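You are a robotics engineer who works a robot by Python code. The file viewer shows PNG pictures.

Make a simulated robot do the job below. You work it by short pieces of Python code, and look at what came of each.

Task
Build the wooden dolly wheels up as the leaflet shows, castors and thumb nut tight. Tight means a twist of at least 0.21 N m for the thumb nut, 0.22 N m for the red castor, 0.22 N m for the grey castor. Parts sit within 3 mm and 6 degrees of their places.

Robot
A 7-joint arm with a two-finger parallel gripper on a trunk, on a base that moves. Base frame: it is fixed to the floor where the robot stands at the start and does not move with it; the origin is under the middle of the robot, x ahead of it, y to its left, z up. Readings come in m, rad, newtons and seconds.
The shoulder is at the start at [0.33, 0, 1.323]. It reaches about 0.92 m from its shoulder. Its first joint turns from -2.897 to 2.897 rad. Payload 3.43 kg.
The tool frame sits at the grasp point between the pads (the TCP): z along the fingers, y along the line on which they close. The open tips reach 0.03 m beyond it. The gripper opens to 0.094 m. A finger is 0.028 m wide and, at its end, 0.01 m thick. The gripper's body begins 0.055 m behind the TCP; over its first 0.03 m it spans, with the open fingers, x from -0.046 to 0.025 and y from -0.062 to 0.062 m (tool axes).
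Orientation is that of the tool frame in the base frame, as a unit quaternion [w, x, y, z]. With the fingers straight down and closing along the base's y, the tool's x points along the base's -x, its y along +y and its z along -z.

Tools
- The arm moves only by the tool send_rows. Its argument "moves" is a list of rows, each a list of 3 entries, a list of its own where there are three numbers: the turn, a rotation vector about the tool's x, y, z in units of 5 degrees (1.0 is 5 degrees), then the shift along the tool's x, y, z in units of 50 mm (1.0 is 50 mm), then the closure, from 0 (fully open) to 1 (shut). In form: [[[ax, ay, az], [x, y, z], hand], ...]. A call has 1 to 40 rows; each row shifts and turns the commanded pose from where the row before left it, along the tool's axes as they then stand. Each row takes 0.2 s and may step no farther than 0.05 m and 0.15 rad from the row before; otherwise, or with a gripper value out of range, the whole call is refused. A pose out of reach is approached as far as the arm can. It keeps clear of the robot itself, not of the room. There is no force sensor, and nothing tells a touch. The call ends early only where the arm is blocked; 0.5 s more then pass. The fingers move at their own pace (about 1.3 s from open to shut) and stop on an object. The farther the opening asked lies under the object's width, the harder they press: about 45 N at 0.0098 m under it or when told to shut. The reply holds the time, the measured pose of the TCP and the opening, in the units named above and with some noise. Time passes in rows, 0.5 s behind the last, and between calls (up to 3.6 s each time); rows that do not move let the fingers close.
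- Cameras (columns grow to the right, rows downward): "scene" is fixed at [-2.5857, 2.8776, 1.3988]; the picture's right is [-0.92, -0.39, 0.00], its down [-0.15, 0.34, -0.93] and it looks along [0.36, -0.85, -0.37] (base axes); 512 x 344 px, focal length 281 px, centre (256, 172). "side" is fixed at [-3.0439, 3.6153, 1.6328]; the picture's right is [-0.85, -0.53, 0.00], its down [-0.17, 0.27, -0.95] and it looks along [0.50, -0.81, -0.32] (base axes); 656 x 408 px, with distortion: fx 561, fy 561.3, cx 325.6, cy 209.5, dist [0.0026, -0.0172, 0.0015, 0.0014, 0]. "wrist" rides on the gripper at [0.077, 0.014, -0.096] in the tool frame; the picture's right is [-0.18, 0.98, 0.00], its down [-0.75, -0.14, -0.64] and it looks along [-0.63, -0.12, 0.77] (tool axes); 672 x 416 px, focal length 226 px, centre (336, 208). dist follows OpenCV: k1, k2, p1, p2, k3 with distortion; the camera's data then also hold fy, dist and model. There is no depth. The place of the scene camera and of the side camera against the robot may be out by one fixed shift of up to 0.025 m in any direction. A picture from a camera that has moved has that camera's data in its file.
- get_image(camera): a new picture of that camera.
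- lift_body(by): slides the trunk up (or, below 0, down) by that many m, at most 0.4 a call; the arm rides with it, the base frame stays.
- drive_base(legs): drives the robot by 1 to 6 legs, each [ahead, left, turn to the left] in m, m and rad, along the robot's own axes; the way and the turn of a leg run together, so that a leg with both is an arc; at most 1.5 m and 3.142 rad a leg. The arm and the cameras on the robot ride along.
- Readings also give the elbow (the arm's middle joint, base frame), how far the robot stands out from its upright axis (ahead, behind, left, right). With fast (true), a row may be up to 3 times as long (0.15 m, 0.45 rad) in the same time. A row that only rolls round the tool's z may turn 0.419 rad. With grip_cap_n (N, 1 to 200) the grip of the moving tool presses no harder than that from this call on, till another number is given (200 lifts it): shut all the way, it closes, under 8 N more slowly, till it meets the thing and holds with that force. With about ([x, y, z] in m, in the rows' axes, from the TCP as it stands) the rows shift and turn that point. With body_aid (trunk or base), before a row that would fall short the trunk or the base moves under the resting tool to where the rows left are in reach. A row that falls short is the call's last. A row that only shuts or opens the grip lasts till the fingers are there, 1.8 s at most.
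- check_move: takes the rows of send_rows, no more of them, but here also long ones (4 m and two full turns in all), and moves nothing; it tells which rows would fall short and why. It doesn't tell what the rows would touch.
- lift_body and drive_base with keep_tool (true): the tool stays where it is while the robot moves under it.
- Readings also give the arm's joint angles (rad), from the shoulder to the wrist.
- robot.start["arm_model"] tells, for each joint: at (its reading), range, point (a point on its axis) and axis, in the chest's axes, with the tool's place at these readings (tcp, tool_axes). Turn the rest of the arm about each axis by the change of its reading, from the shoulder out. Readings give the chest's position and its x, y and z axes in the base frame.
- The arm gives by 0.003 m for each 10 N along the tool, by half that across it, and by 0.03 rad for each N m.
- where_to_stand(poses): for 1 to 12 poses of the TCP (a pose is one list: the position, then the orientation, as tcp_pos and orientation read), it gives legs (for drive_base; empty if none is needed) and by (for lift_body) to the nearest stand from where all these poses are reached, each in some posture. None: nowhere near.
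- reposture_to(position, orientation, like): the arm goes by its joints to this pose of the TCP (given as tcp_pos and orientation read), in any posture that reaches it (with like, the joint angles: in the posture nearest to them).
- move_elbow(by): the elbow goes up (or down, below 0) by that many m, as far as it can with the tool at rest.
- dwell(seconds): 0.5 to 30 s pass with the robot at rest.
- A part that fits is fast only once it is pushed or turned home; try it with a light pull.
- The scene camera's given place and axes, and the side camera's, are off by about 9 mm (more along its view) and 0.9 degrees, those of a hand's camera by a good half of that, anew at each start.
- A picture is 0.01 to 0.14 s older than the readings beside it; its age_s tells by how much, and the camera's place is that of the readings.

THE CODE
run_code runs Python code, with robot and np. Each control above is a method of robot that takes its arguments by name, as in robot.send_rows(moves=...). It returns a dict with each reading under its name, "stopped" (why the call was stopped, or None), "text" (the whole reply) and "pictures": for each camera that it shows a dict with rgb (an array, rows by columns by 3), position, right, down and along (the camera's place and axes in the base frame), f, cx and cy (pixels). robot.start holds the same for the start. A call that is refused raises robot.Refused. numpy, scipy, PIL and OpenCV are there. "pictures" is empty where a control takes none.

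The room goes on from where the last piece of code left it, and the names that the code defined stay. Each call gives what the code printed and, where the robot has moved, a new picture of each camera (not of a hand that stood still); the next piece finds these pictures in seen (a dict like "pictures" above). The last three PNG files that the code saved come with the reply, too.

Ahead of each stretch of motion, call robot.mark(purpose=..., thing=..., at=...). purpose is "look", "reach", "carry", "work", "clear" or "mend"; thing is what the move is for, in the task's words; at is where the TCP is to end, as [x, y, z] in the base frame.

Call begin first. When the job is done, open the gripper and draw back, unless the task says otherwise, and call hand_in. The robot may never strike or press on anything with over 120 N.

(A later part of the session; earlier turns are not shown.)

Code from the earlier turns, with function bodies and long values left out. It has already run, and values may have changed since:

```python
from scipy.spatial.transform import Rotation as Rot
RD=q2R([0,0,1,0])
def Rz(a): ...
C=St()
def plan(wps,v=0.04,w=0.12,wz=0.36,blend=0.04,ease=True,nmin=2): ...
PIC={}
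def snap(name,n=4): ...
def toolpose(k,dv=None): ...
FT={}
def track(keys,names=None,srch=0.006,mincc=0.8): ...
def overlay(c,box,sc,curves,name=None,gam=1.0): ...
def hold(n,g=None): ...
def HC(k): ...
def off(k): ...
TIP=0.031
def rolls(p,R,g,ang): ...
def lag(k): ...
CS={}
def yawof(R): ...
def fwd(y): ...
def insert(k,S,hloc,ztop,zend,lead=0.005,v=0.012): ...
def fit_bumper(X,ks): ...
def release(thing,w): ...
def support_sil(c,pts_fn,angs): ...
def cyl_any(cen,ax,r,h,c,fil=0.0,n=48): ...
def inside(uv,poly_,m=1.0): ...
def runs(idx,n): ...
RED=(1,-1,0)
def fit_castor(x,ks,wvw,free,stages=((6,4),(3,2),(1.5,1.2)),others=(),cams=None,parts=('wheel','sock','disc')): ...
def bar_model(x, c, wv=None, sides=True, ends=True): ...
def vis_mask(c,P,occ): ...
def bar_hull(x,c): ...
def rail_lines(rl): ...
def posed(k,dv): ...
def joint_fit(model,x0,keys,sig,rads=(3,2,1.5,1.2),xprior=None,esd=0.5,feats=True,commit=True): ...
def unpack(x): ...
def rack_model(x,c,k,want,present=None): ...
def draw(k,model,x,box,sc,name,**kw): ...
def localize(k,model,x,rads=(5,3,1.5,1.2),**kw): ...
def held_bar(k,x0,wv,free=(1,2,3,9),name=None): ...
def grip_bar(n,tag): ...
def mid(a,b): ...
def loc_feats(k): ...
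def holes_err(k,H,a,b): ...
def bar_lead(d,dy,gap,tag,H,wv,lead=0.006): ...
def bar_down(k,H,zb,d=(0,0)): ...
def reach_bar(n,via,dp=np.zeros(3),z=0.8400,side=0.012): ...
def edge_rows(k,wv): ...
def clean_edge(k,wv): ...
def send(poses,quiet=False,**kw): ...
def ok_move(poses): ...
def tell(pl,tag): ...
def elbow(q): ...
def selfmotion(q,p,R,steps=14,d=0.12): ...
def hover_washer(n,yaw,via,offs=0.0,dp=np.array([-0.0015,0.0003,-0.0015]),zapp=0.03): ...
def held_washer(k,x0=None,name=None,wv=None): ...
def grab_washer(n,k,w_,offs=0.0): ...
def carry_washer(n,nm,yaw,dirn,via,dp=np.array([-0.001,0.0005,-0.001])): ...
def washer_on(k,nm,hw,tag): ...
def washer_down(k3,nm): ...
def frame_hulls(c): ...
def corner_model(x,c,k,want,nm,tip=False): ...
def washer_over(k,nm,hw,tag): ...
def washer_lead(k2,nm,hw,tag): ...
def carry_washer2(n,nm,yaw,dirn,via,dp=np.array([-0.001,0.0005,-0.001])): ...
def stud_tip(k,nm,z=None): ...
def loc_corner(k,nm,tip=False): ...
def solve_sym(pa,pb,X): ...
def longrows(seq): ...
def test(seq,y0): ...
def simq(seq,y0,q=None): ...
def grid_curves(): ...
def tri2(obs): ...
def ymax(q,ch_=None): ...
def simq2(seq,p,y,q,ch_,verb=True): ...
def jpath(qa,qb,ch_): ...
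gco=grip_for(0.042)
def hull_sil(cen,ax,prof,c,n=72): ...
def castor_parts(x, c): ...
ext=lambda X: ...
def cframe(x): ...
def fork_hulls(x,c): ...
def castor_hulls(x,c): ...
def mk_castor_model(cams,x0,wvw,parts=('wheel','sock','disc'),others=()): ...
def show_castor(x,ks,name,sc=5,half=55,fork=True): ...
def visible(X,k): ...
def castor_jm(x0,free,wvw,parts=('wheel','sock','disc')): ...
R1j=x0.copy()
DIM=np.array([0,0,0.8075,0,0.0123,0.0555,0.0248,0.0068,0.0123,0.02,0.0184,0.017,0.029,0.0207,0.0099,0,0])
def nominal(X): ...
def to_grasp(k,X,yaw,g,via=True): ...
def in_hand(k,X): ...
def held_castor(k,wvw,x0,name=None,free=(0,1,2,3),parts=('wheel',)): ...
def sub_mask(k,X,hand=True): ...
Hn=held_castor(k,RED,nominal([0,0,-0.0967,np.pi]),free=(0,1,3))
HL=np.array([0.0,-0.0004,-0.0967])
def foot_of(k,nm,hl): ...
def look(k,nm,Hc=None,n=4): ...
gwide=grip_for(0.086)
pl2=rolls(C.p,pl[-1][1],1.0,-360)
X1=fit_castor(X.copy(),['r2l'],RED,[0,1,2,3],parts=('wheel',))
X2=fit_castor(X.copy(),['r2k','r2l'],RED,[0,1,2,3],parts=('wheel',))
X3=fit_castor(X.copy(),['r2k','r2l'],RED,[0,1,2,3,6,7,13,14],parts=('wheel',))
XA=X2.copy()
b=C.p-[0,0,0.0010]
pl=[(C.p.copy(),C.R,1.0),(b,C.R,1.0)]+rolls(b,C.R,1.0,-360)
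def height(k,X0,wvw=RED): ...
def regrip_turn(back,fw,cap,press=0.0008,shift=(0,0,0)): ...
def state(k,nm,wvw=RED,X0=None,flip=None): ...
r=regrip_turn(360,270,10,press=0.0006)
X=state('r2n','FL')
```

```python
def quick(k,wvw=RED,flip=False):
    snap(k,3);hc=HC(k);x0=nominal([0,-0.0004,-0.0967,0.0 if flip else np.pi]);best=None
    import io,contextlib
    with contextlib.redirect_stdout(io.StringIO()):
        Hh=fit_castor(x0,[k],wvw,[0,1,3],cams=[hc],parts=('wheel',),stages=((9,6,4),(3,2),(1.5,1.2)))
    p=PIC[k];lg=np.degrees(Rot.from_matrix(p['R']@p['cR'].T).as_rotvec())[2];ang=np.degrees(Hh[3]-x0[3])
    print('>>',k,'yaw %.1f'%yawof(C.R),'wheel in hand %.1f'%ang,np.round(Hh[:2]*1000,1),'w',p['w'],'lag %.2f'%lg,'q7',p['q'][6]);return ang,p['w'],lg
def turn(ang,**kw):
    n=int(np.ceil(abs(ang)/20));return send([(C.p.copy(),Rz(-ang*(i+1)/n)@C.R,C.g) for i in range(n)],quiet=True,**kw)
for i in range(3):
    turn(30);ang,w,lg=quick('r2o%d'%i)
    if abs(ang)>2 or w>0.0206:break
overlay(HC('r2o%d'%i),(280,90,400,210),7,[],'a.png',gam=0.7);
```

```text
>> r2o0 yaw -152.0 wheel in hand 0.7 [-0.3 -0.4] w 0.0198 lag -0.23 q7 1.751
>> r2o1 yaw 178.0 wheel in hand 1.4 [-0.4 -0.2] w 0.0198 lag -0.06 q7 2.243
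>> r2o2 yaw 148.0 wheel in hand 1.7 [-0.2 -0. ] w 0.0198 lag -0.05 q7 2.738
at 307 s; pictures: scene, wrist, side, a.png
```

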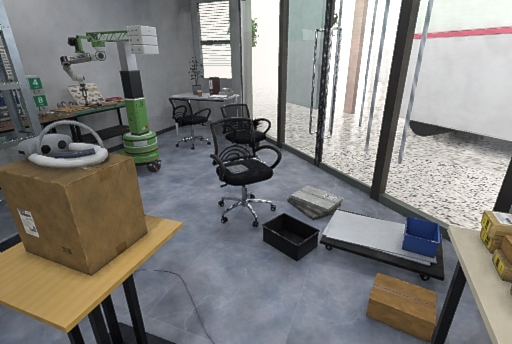

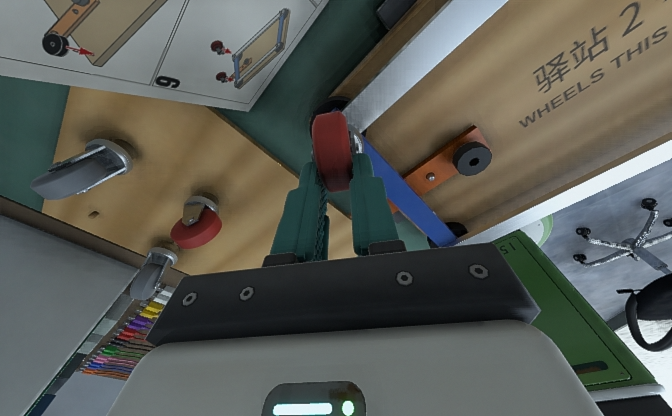

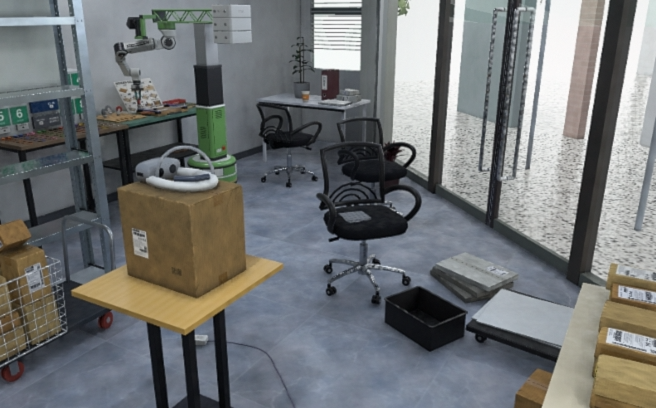

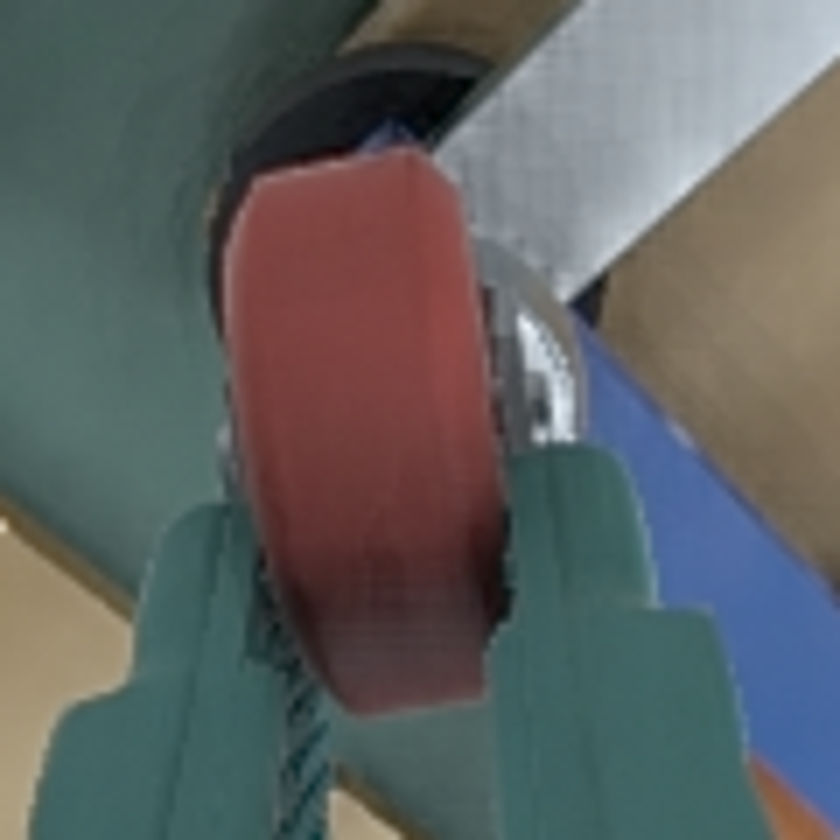

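```python
X=state('r2p','FL')
pl=[(C.p.copy(),C.R,gwide)]+rolls(C.p,C.R,gwide,181);Rb=pl[-1][1];pl+=[(C.p.copy(),Rb,1.0),(C.p.copy(),Rz(-10)@Rb,1.0),(C.p.copy(),Rz(-25)@Rb,1.0)];ok_move(pl)
send(pl,grip_cap_n=10)
ang,w,lg=quick('r2q0',flip=True)
overlay(HC('r2q0'),(280,100,400,230),7,[],'a.png',gam=0.7);
```

```text
fit n 41 med res 0.195
{'r2p': 33}
   NH r2p [814.4 235.7   4.3] 1.0 
   r2p feat 34 edges 0 dv [-0.53 -0.03  0.5 ] [-0.018  0.053 -0.013] sd [0.09 0.08 0.07] [0.03  0.037 0.011]
  fit n 41 med res 0.227
>> r2p yaw 148.0 gap 0.51 wheel in hand 181.5 w 0.0198 lag -0.15 true-cmd [-1.3  0.8  0.8] tcp-stud [-0.74  0.19] tips above foot 65.0
t 316.7 stop None tcp [0.9229 0.3131 0.9471] err mm [ 0.8  0.  -0.2] rot err deg [-0.26  0.01  0.21] w 0.0199
   q [-1.127, 1.18, 1.955, 1.785, -1.094, -1.307, 0.178] chest [0.5504, 0.2704, 1.4084]
>> r2q0 yaw -56.0 wheel in hand 0.1 [-0.8 -0.6] w 0.0199 lag 0.21 q7 0.178
at 317 s; pictures: scene, wrist, side, a.png
```

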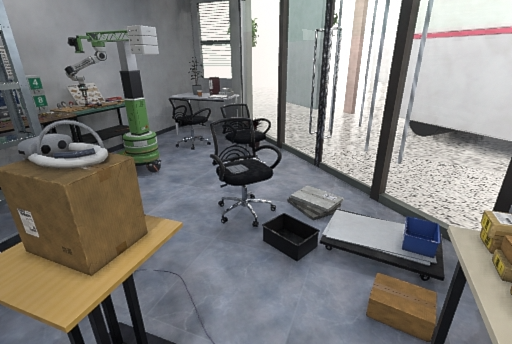

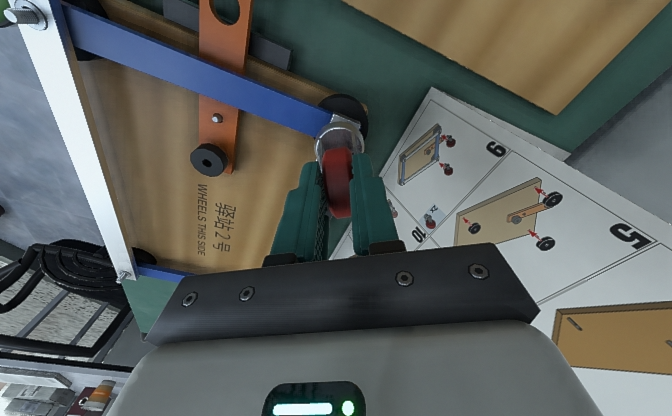

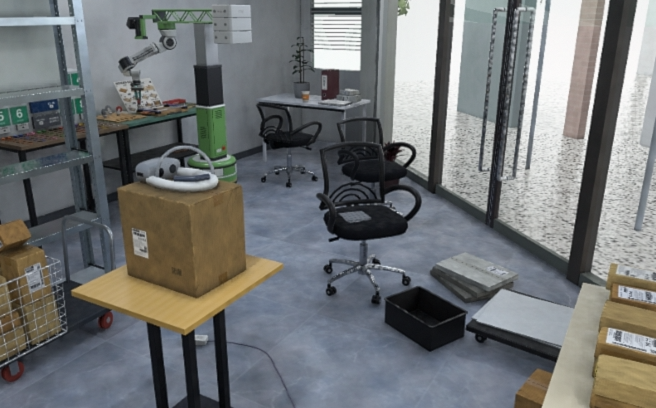

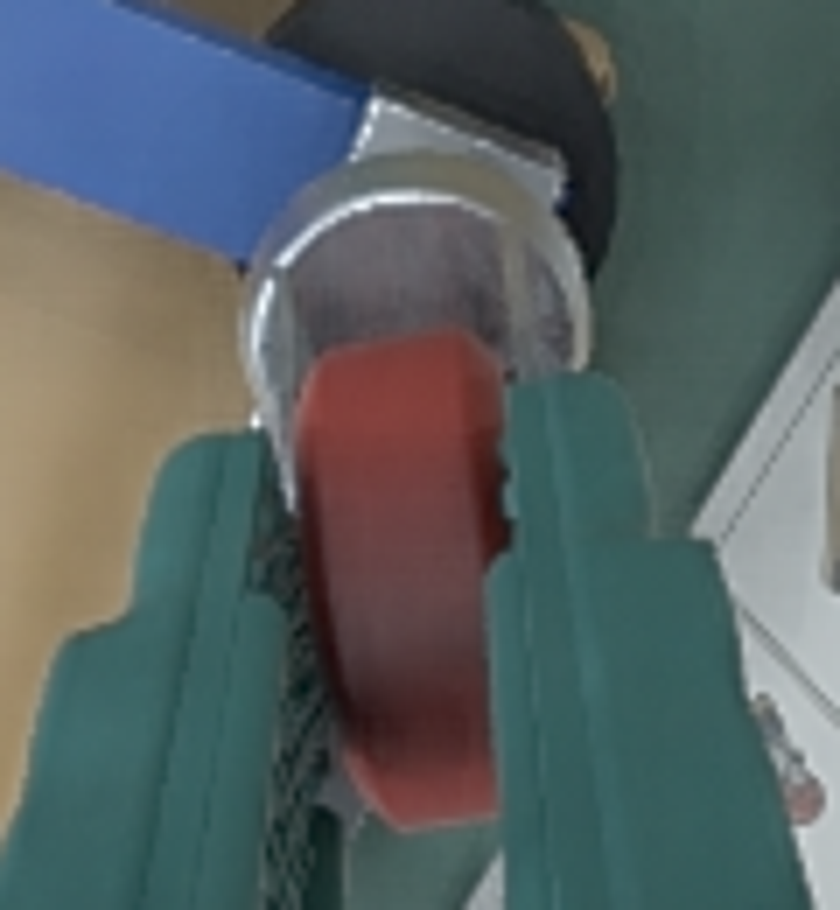

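```python
for i in range(1,6):
    turn(30);ang,w,lg=quick('r2q%d'%i,flip=True)
    if abs(ang)>2.5 or w>0.0205:break
overlay(HC('r2q%d'%i),(280,100,400,230),7,[],'a.png',gam=0.7);
```

```text
>> r2q1 yaw -86.0 wheel in hand -0.0 [-0.8 -0.4] w 0.0199 lag -0.19 q7 0.663
>> r2q2 yaw -116.0 wheel in hand 0.6 [-0.8 -0.3] w 0.0199 lag -0.15 q7 1.145
>> r2q3 yaw -146.0 wheel in hand 0.4 [-0.9 -0.2] w 0.0199 lag -0.28 q7 1.642
>> r2q4 yaw -176.0 wheel in hand 1.5 [-0.9 -0.2] w 0.0199 lag -0.10 q7 2.136
>> r2q5 yaw 154.0 wheel in hand 1.1 [-0.9 -0.2] w 0.0199 lag -0.02 q7 2.635
at 321 s; pictures: scene, wrist, side, a.png
```

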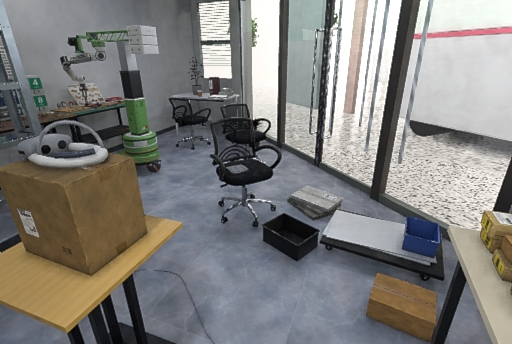

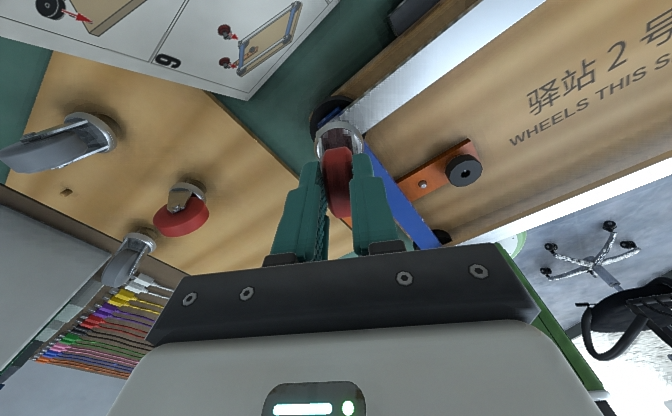

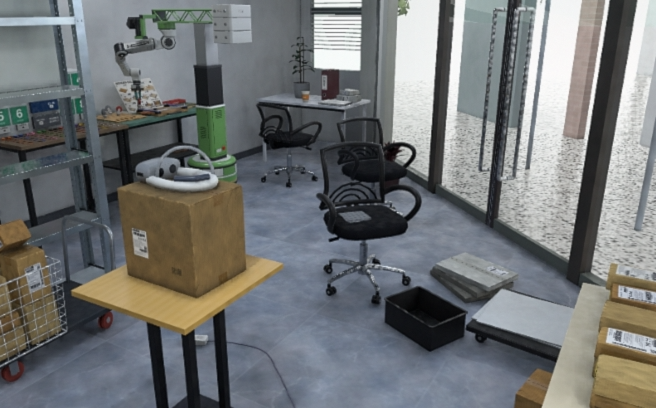

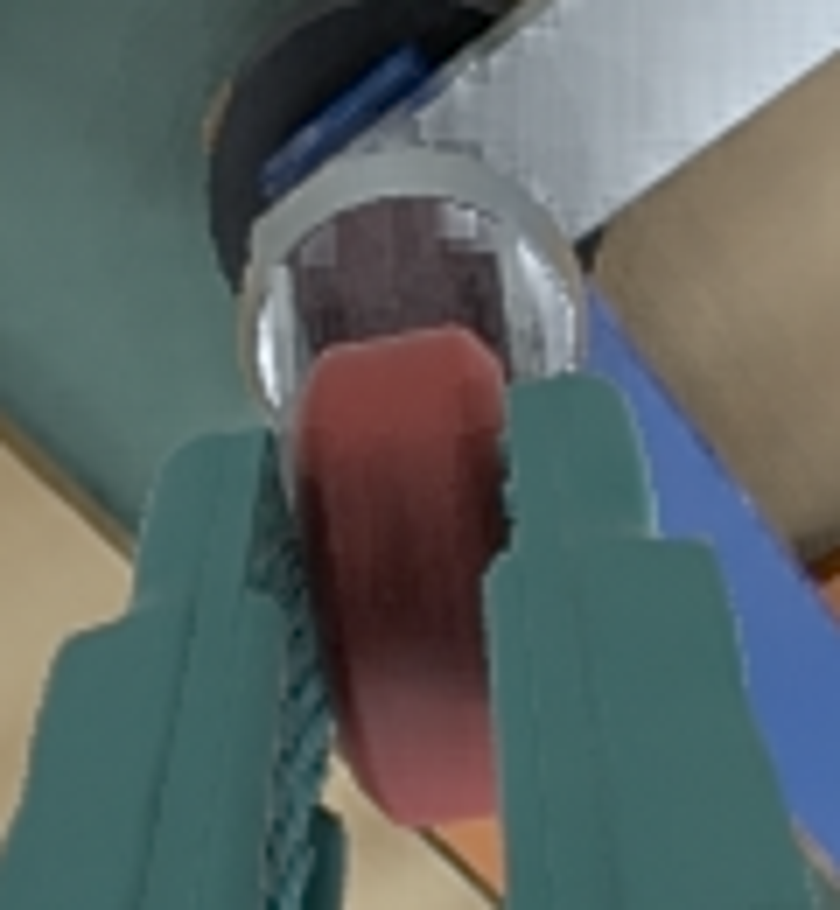

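```python
for k_ in ('r2q0','r2q2','r2q4','r2q5'):
    hc=HC(k_);Hh=nominal([-0.0008,-0.0003,-0.0967,0.0]);sub_mask(k_,Hh);loc_corner(k_,'FL')
    t,Rt=toolpose(k_);yh=np.arctan2(*(Rt@RD.T)[[1,0],0])
    X=nominal([*CS['FL'][:2],t[2]-0.0967,yh]);X[4]=0.0118
    X=fit_castor(X,[k_],RED,[2,3],parts=('wheel',),stages=((4,3),(2,),(1.5,1.2)));print('>>',k_,'gap %.2f'%((X[2]-0.8516)*1000),'hand z %.4f'%t[2],np.round((t[:2]-CS['FL'][:2])*1000,2),np.round(off(k_)[0]*1000,2))
for k_ in ('r2i','r2j','r2m','r2n','r2p'):print(k_,'%.4f'%toolpose(k_)[0][2])
```

```text
{'r2q0': 42}
   NH r2q0 [814.3 236.6   4.3] 1.0 
   r2q0 feat 43 edges 0 dv [-0.72 -0.39  0.83] [ 0.044  0.014 -0.029] sd [0.14 0.06 0.07] [0.033 0.045 0.02 ]
  fit n 17 med res 0.159
>> r2q0 gap 0.25 hand z 0.9487 [0.3  0.29] [-0.3   0.85  1.37]
{'r2q2': 45}
   TH r2q2 [809.8 360.7  10.6] 1.0 
   r2q2 feat 46 edges 0 dv [1.19 0.13 0.92] [ 0.001 -0.014 -0.078] sd [0.07 0.05 0.09] [0.021 0.032 0.014]
  fit n 18 med res 0.078
>> r2q2 gap 0.11 hand z 0.9485 [ 0.14 -0.26] [-0.46  0.31  1.15]
{'r2q4': 29}
   r2q4 feat 29 edges 0 dv [ 0.57 -0.8   0.56] [ 0.014 -0.006  0.029] sd [0.31 0.19 0.37] [0.055 0.063 0.047]
  fit n 17 med res 0.077
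>> r2q4 gap 0.29 hand z 0.9481 [-0.24 -0.38] [-0.83  0.18  0.82]
{'r2q5': 33}
   NH r2q5 [812.3 235.4   4.3] 0.96 
   r2q5 feat 34 edges 0 dv [ 0.6   0.13 -0.38] [-0.016 -0.002  0.002] sd [0.12 0.11 0.12] [0.041 0.053 0.011]
  fit n 17 med res 0.105
>> r2q5 gap 0.59 hand z 0.9484 [-0.52 -0.18] [-1.11  0.38  1.09]
r2i 0.9526
r2j 0.9509
r2m 0.9492
r2n 0.9482
r2p 0.9481
at 321 s; pictures: none, as the robot has not moved
```

```python
r=regrip_turn(360,150,10,press=0.0005)
ang,w,lg=quick('r2r0',flip=True)
for i in range(1,5):
    if abs(ang)>2.5 or w>0.0205:break
    turn(20);ang,w,lg=quick('r2r%d'%i,flip=True)
kk=list(PIC)[-1];overlay(HC(kk),(280,100,400,230),7,[],'a.png',gam=0.7);
```

```text
t 332.8 stop None tcp [0.923  0.313  0.9465] err mm [ 0.9 -0.1 -0.3] rot err deg [-0.23  0.11 -0.1 ] w 0.0199
   q [-1.21, 1.009, 1.827, 1.796, -0.97, -1.48, -0.756] chest [0.5495, 0.2705, 1.4082]
>> r2r0 yaw 4.0 wheel in hand 0.0 [-1.  -0.3] w 0.0199 lag -0.10 q7 -0.756
>> r2r1 yaw -16.0 wheel in hand 0.1 [-1.1 -0.4] w 0.0199 lag 0.37 q7 -0.463
>> r2r2 yaw -36.0 wheel in hand 0.2 [-1.1 -0.3] w 0.0199 lag 0.11 q7 -0.141
>> r2r3 yaw -56.0 wheel in hand 2.1 [-1.  -0.5] w 0.0201 lag 0.31 q7 0.166
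>> r2r4 yaw -76.0 wheel in hand 9.9 [ 0.2 -1.2] w 0.0224 lag 0.06 q7 0.49
at 336 s; pictures: scene, wrist, side, a.png
```

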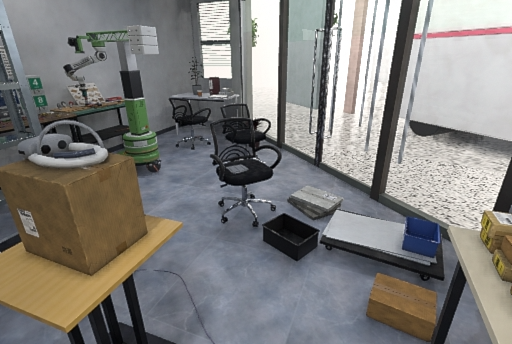

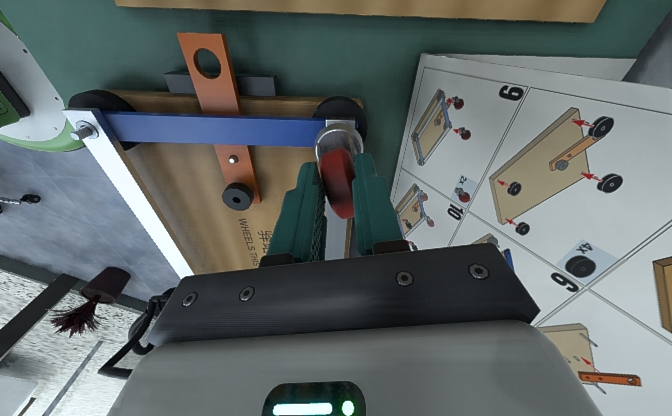

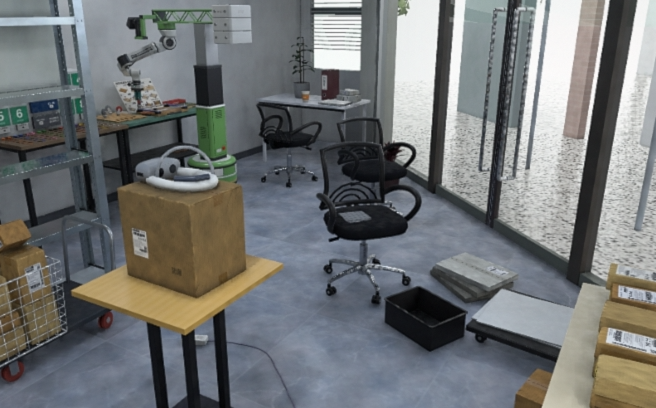

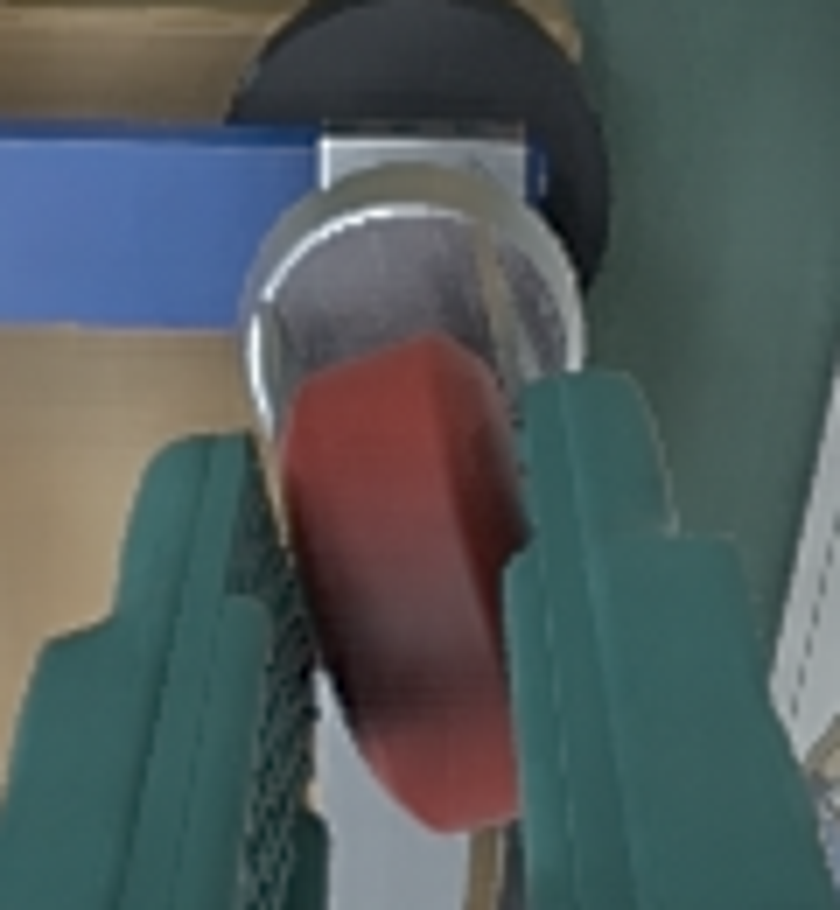

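```python
import io,contextlib
def twist(k,nm,wvw=RED,flip=True,take=True,a0=0.0,held=True):
    if take:snap(k,5)
    with contextlib.redirect_stdout(io.StringIO()):
        x0=nominal([0,-0.0004,-0.0967,(0.0 if flip else np.pi)+np.radians(a0)])
        Hh=fit_castor(x0,[k],wvw,[0,1,3],cams=[HC(k)],parts=('wheel',),stages=((9,6,4),(3,2),(1.5,1.2)));sub_mask(k,Hh);loc_corner(k,nm)
    t,Rt=toolpose(k);yh=np.degrees(np.arctan2(*(Rt@RD.T)[[1,0],0]));ang=np.degrees(Hh[3])-(0 if flip else 180);p=PIC[k];o=off(k)
    print('>>',k,'cmd yaw %.1f'%yawof(p['cR']),'lag %.2f'%np.degrees(o[1][2]),'(read %.2f)'%np.degrees(Rot.from_matrix(p['R']@p['cR'].T).as_rotvec())[2],'wheel in hand %.1f'%ang,'wheel world %.1f'%(yh+ang),'w',p['w'],'true-cmd',np.round(o[0]*1000,1),'nf',sum(k in f['obs'] for f in FT.values()));return ang
for k_ in ('r2r1','r2r2','r2r3','r2r4'):a_=twist(k_,'FL',take=False)
send([(C.p.copy(),C.R,1.0),(C.p.copy(),Rz(-4)@C.R,1.0),(C.p.copy(),Rz(-8)@C.R,1.0)],quiet=True,grip_cap_n=20)
a_=twist('r2s','FL',a0=a_)
overlay(HC('r2s'),(280,100,400,230),7,[],'a.png',gam=0.7);
```

```text
>> r2r1 cmd yaw -16.0 lag 0.23 (read 0.37) wheel in hand 0.1 wheel world -15.7 w 0.0199 true-cmd [-0.4  0.9  1.4] nf 31
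>> r2r2 cmd yaw -36.0 lag 0.06 (read 0.11) wheel in hand 0.2 wheel world -35.8 w 0.0199 true-cmd [-0.3  0.9  1.2] nf 33
>> r2r3 cmd yaw -56.0 lag 0.07 (read 0.31) wheel in hand 2.1 wheel world -53.9 w 0.0201 true-cmd [-0.1  0.6  1. ] nf 44
>> r2r4 cmd yaw -76.0 lag 0.02 (read 0.06) wheel in hand 9.9 wheel world -66.1 w 0.0224 true-cmd [0.2 1.6 0.8] nf 27
>> r2s cmd yaw -84.0 lag 0.89 (read 0.81) wheel in hand 12.7 wheel world -70.4 w 0.0232 true-cmd [0.5 2.1 0.8] nf 34
at 337 s; pictures: scene, wrist, side, a.png
```

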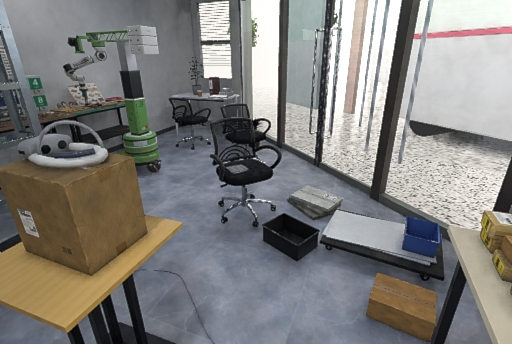

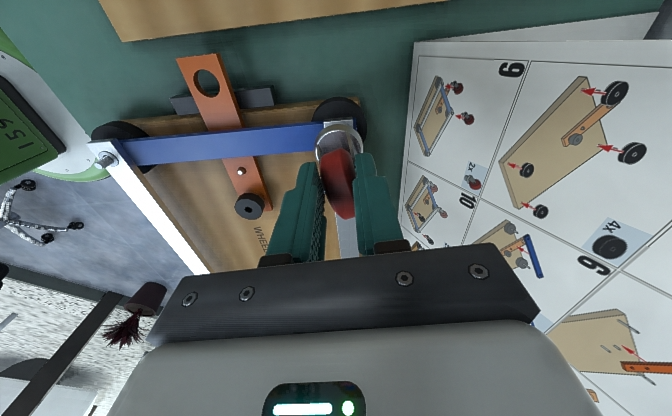

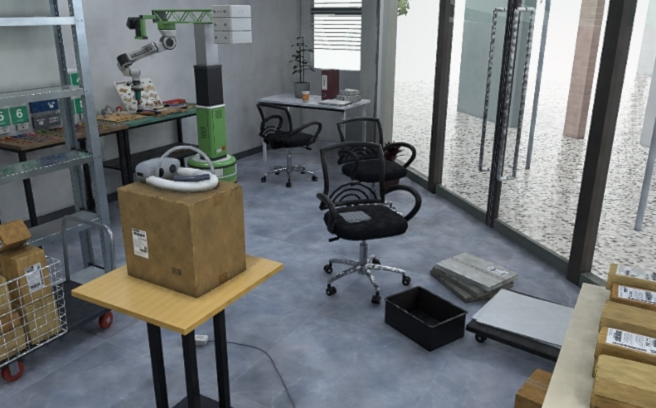

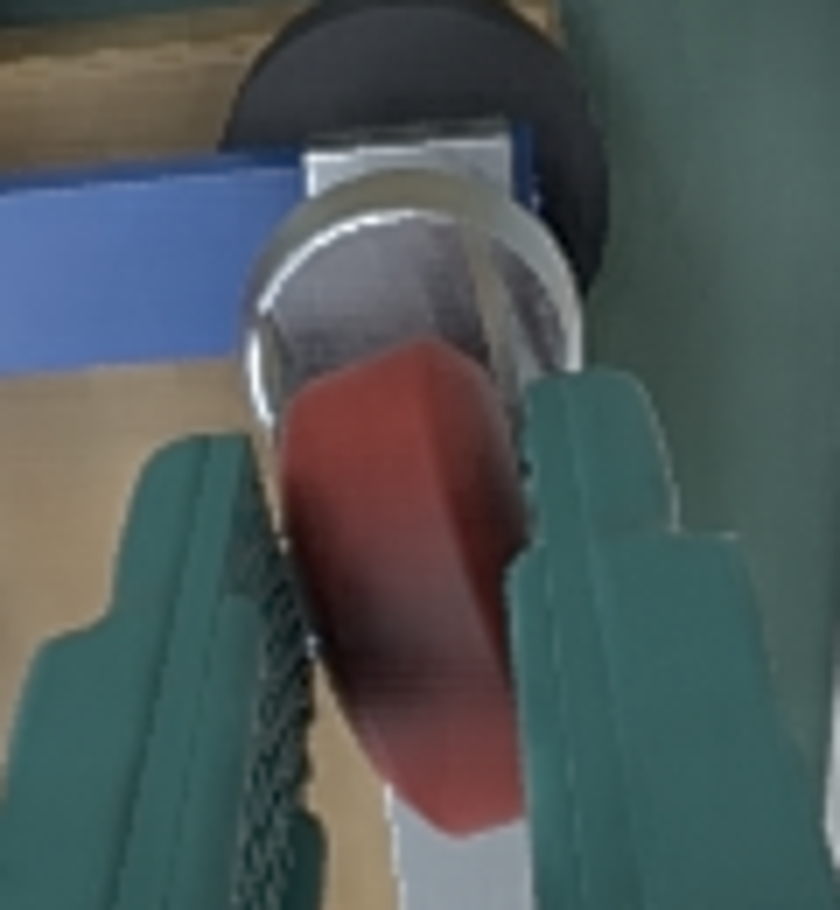

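```python
robot.mark(purpose='clear',thing='red castor',at=list(C.p+[0,0,0.04]))
send(hold(1,gco),quiet=True)
a_=twist('r2t','FL',a0=a_)
X=nominal([*CS['FL'][:2],0.8516,np.radians(-70)]);X=fit_castor(X,['r2t'],RED,[0,1,2,3],parts=('wheel',));print(np.round((X[:3]-[*CS['FL'][:2],0.8516])*1000,2),np.degrees(X[3]))
show_castor(X,['r2t'],'a.png',sc=7,half=65)
```

```text
>> r2t cmd yaw -84.0 lag -0.06 (read 0.00) wheel in hand 12.7 wheel world -71.4 w 0.0423 true-cmd [ 0.2 -0.4  0.4] nf 26
  fit n 70 med res 0.155
[ 0.22  0.72 -0.81] -71.53706396678247
at 339 s; pictures: scene, wrist, side, a.png
```

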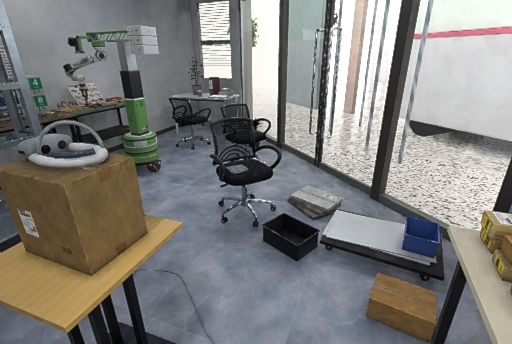

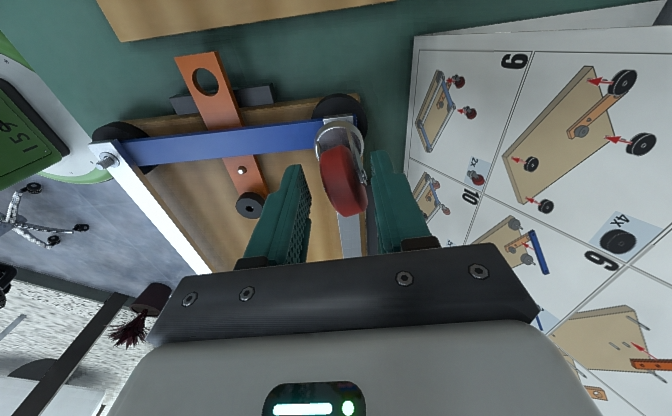

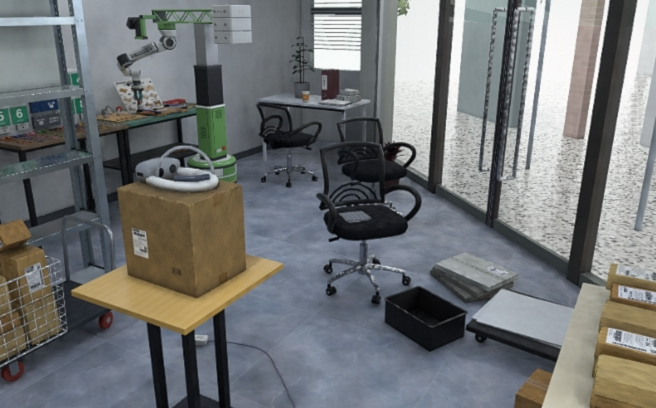

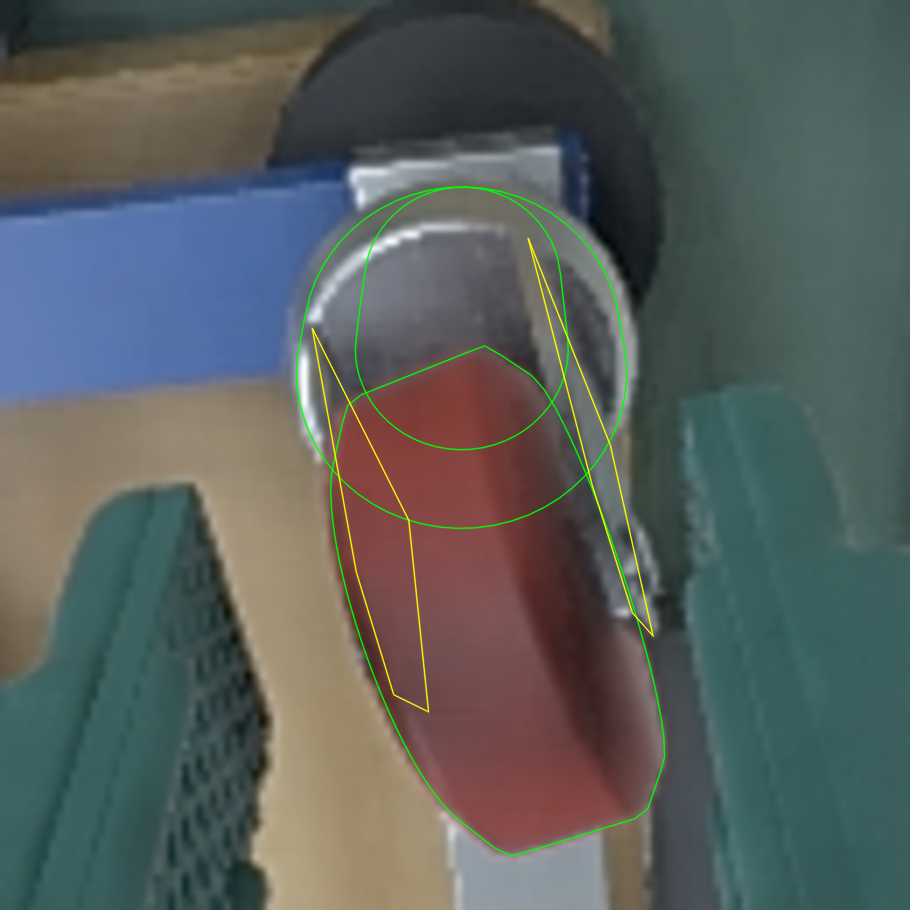

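```python
XFL=X.copy()
DIM[4]=0.0119;DIM[5]=0.0548;DIM[10]=0.0197;DIM[11]=0.0195;DIM[12]=0.0275
R1=nominal(R1j);p0=C.p.copy()
robot.mark(purpose='reach',thing='red castor',at=[R1[0],R1[1],0.904])
yg=np.degrees(R1[3])-180;Wp=np.r_[R1[:2],0.936]+0.03*fwd(yg+180)
pl=plan([(p0+[0,0,0.032],C.R,gco,0.025),(np.array([0.925,0.36,0.985]),Rz(-40)@RD,gco),(np.array([0.936,0.45,0.96]),Rz(35)@RD,gco),(Wp,Rz(yg)@RD,gco,0.03)],blend=0.015,v=0.04,w=0.145);print(len(pl));ok_move(pl)
r=send(pl);print(r['elbow'])
snap('r1a',6);track(['r1a'],srch=0.004);loc_feats('r1a');print(off('r1a'))
X=fit_castor(R1.copy(),['r1a'],RED,[0,1,3],parts=('wheel',));print(X[:2],np.degrees(X[3]));in_hand('r1a',X)
show_castor(X,['r1a'],'a.png',sc=9,half=50)
```

```text
20
t 342.9 stop None tcp [0.946  0.4849 0.9364] err mm [ 0.6 -0.5  0.4] rot err deg [ 0.16 -0.05  0.1 ] w 0.0423
   q [-1.417, 1.025, 1.717, 1.515, -1.023, -1.415, -1.171] chest [0.5493, 0.2704, 1.4096]
[0.6339, 0.5772, 1.213]
{'r1a': 9}
   r1a feat 9 edges 0 dv [ 1.   -0.86  0.12] [-0.072  0.002  0.03 ] sd [0.27 0.16 0.24] [0.047 0.065 0.062]
(array([-0.0009,  0.0014,  0.0014]), array([ 0.007 , -0.0006,  0.0012]))
  fit n 71 med res 0.138
[0.9619 0.5101] 236.09746957690356
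socket foot in hand mm [  28.17   -2.18 -130.09] wheel dir 179.51 axis [0.35 0.19]
at 343 s; pictures: scene, wrist, side, a.png
```

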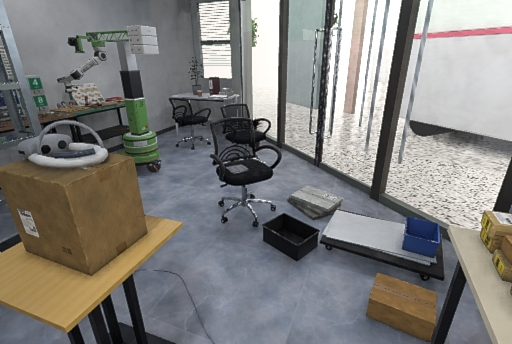

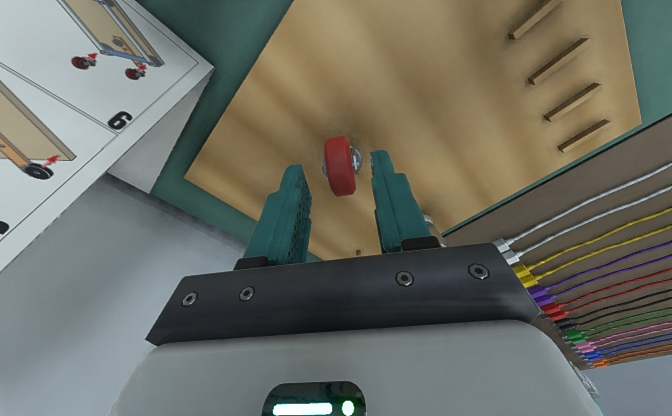

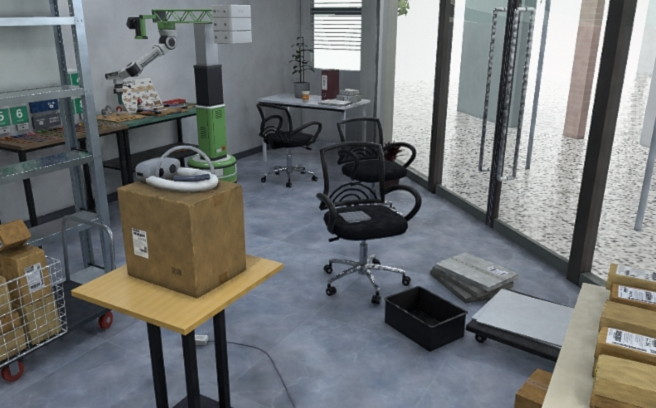

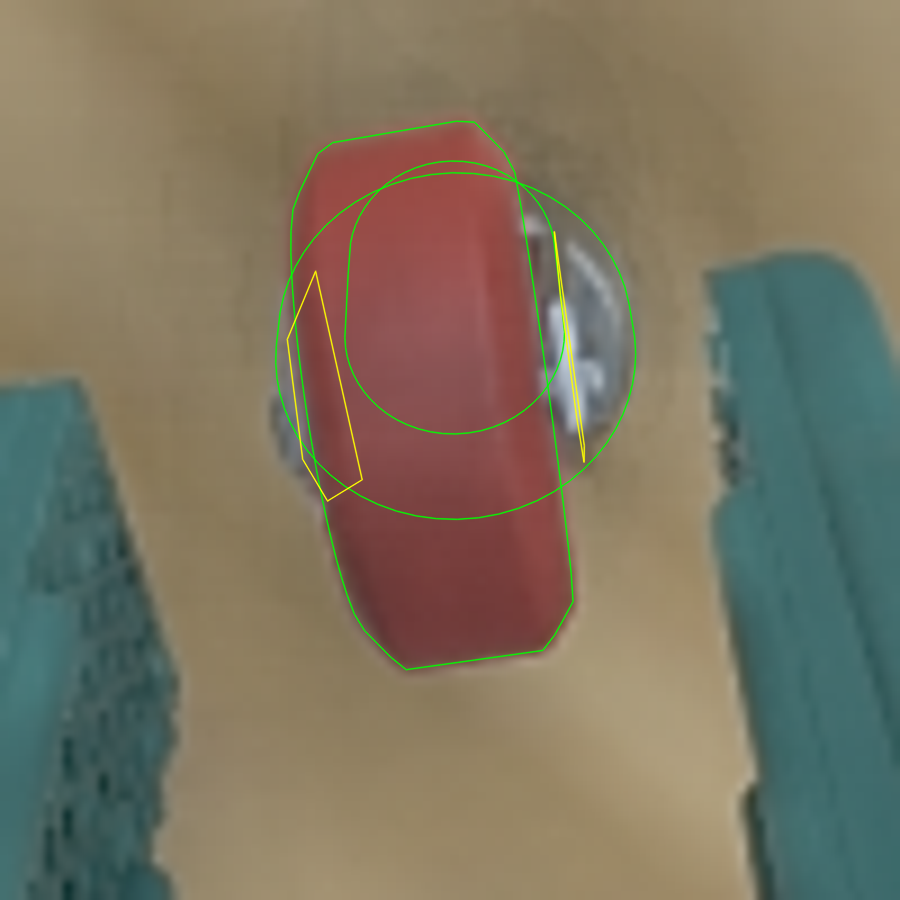

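```python
ZG=0.0652+TIP
R1=X.copy();Xt=X.copy();Xt[:2]+=0.0002*fwd(yg+90)[:2]
r=to_grasp('r1a',Xt,np.degrees(X[3])-180,gco)
snap('r1b',6);track(['r1b'],srch=0.004);loc_feats('r1b');print(off('r1b'))
X=fit_castor(R1.copy(),['r1b'],RED,[0,1,3],parts=('wheel',));rel=in_hand('r1b',X)
X2=fit_castor(R1.copy(),['r1b'],RED,[0,1,2,3],parts=('wheel',));in_hand('r1b',X2);print((X[:2]-toolpose('r1b')[0][:2])*1000)
show_castor(X,['r1b'],'a.png',sc=7,half=60)
```

```text
t 344.2 stop None tcp [0.9639 0.5099 0.9026] err mm [1.3 1.1 0.3] rot err deg [ 0.    0.   -0.08] w 0.0423
   q [-1.361, 0.99, 1.691, 1.332, -1.018, -1.34, -1.049] chest [0.5494, 0.2704, 1.4096]
{'r1b': 0}
   r1b feat 0 edges 0 dv [0. 0. 0.] [0. 0. 0.] sd [1. 1. 1.] [0.069 0.069 0.069]
(array([0.0004, 0.0009, 0.0003]), array([ 0.0045, -0.0011, -0.0037]))
  fit n 59 med res 0.234
socket foot in hand mm [ -0.8   -0.42 -95.11] wheel dir 179.26 axis [0.25 0.09]
  fit n 60 med res 0.107
socket foot in hand mm [ -0.23  -0.49 -96.81] wheel dir 179.73 axis [0.25 0.09]
[ 0.0014 -0.4642]
at 344 s; pictures: scene, wrist, side, a.png
```

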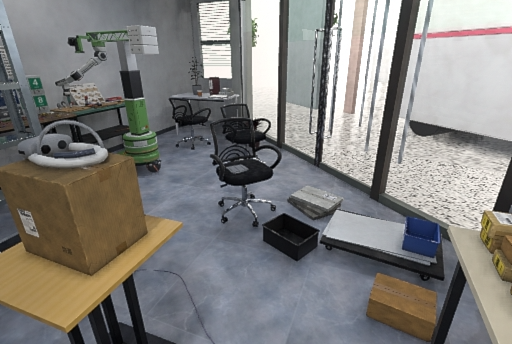

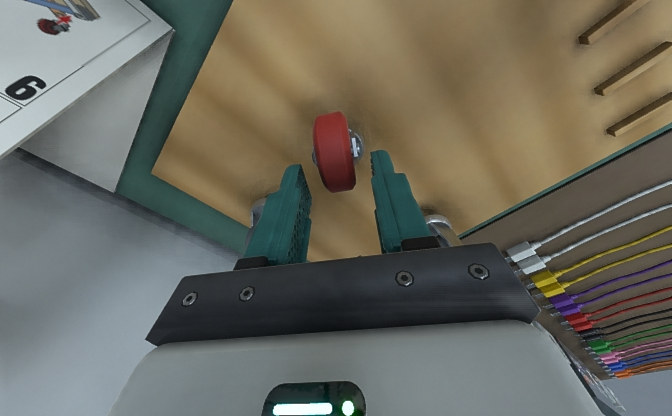

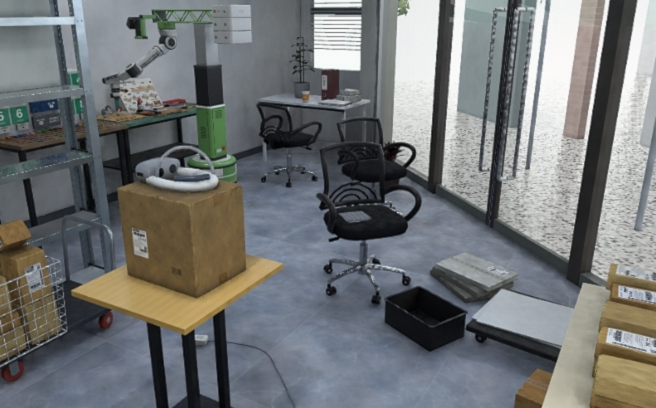

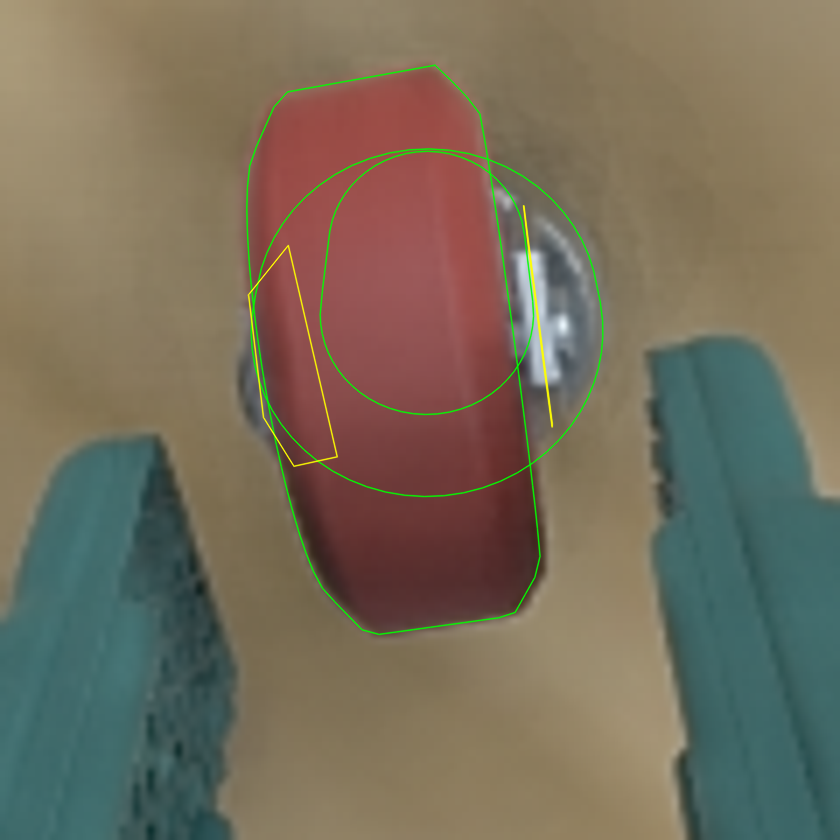

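```python
r=send(hold(1,1.0),grip_cap_n=30)
snap('r1c',6)
H=held_castor('r1c',RED,nominal([0,0,-0.0961,np.pi]),'a.png',free=(0,1,3))
y0=yawof(C.R);q=np.array(C.last['joint angles']);ch=np.array(C.last['chest position']);S=[*CS['NL'][:2],0.953]
for ys in (100,115,130,145,160):
    seq=[(C.p+[0,0,0.04],y0),([0.85,0.43,0.975],y0+0.5*(ys-y0)),([*S[:2],0.97],ys),(S,ys),(S,ys-360),(S,ys-120)]
    print(ys);test(seq,y0)
ys=130;simq2([(C.p+[0,0,0.04],y0),([0.85,0.43,0.975],y0+0.5*(ys-y0)),([*S[:2],0.97],ys),(S,ys),(S,ys-360),(S,ys),(S,ys-360)],C.p,y0,q,ch);
```

```text
t 345.8 stop None tcp [0.963  0.5091 0.9026] err mm [0.4 0.3 0.3] rot err deg [-0.05  0.1  -0.08] w 0.0194
   q [-1.358, 0.99, 1.688, 1.326, -1.019, -1.342, -1.045] chest [0.5493, 0.2704, 1.4096]
  fit n 37 med res 0.088
in hand mm [ -1.06  -0.6  -96.1 ] phi 179.45 tilt [0. 0.]
100
every row is in reach
115
every row is in reach
130
every row is in reach
145
every row is in reach
160
every row is in reach
[0.963 0.509 0.942] 56.028091340963684 [-1.38  1.04  1.67  1.42 -1.05 -1.41 -1.08] elbow [0.646 0.575 1.218] ymax 0.620 e 0.0000
[0.85  0.43  0.975] 93.01404567048183 [-1.71  0.92  1.79  1.97 -0.89 -1.65 -1.93] elbow [0.546 0.563 1.179] ymax 0.539 e 0.0000
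[0.701 0.307 0.97 ] 130 [-2.18  0.82  2.32  2.45 -0.58 -1.78 -2.74] elbow [0.428 0.494 1.138] ymax 0.413 e 0.0000
[0.701 0.307 0.953] 130 [-2.18  0.82  2.35  2.41 -0.55 -1.73 -2.73] elbow [0.425 0.494 1.139] ymax 0.413 e 0.0000
[0.701 0.307 0.953] -230 [-0.94  1.53  2.57  2.38 -0.71 -0.99  2.28] elbow [0.782 0.557 1.362] ymax 0.344 e 0.0000
[0.701 0.307 0.953] 130 [-2.76  0.63  2.57  2.45 -0.34 -1.88 -2.27] elbow [0.377 0.36  1.092] ymax 0.419 e 0.0000
[0.701 0.307 0.953] -230 [-0.94  1.53  2.57  2.38 -0.71 -0.99  2.28] elbow [0.782 0.557 1.362] ymax 0.344 e 0.0000
at 346 s; pictures: scene, wrist, side, a.png
```

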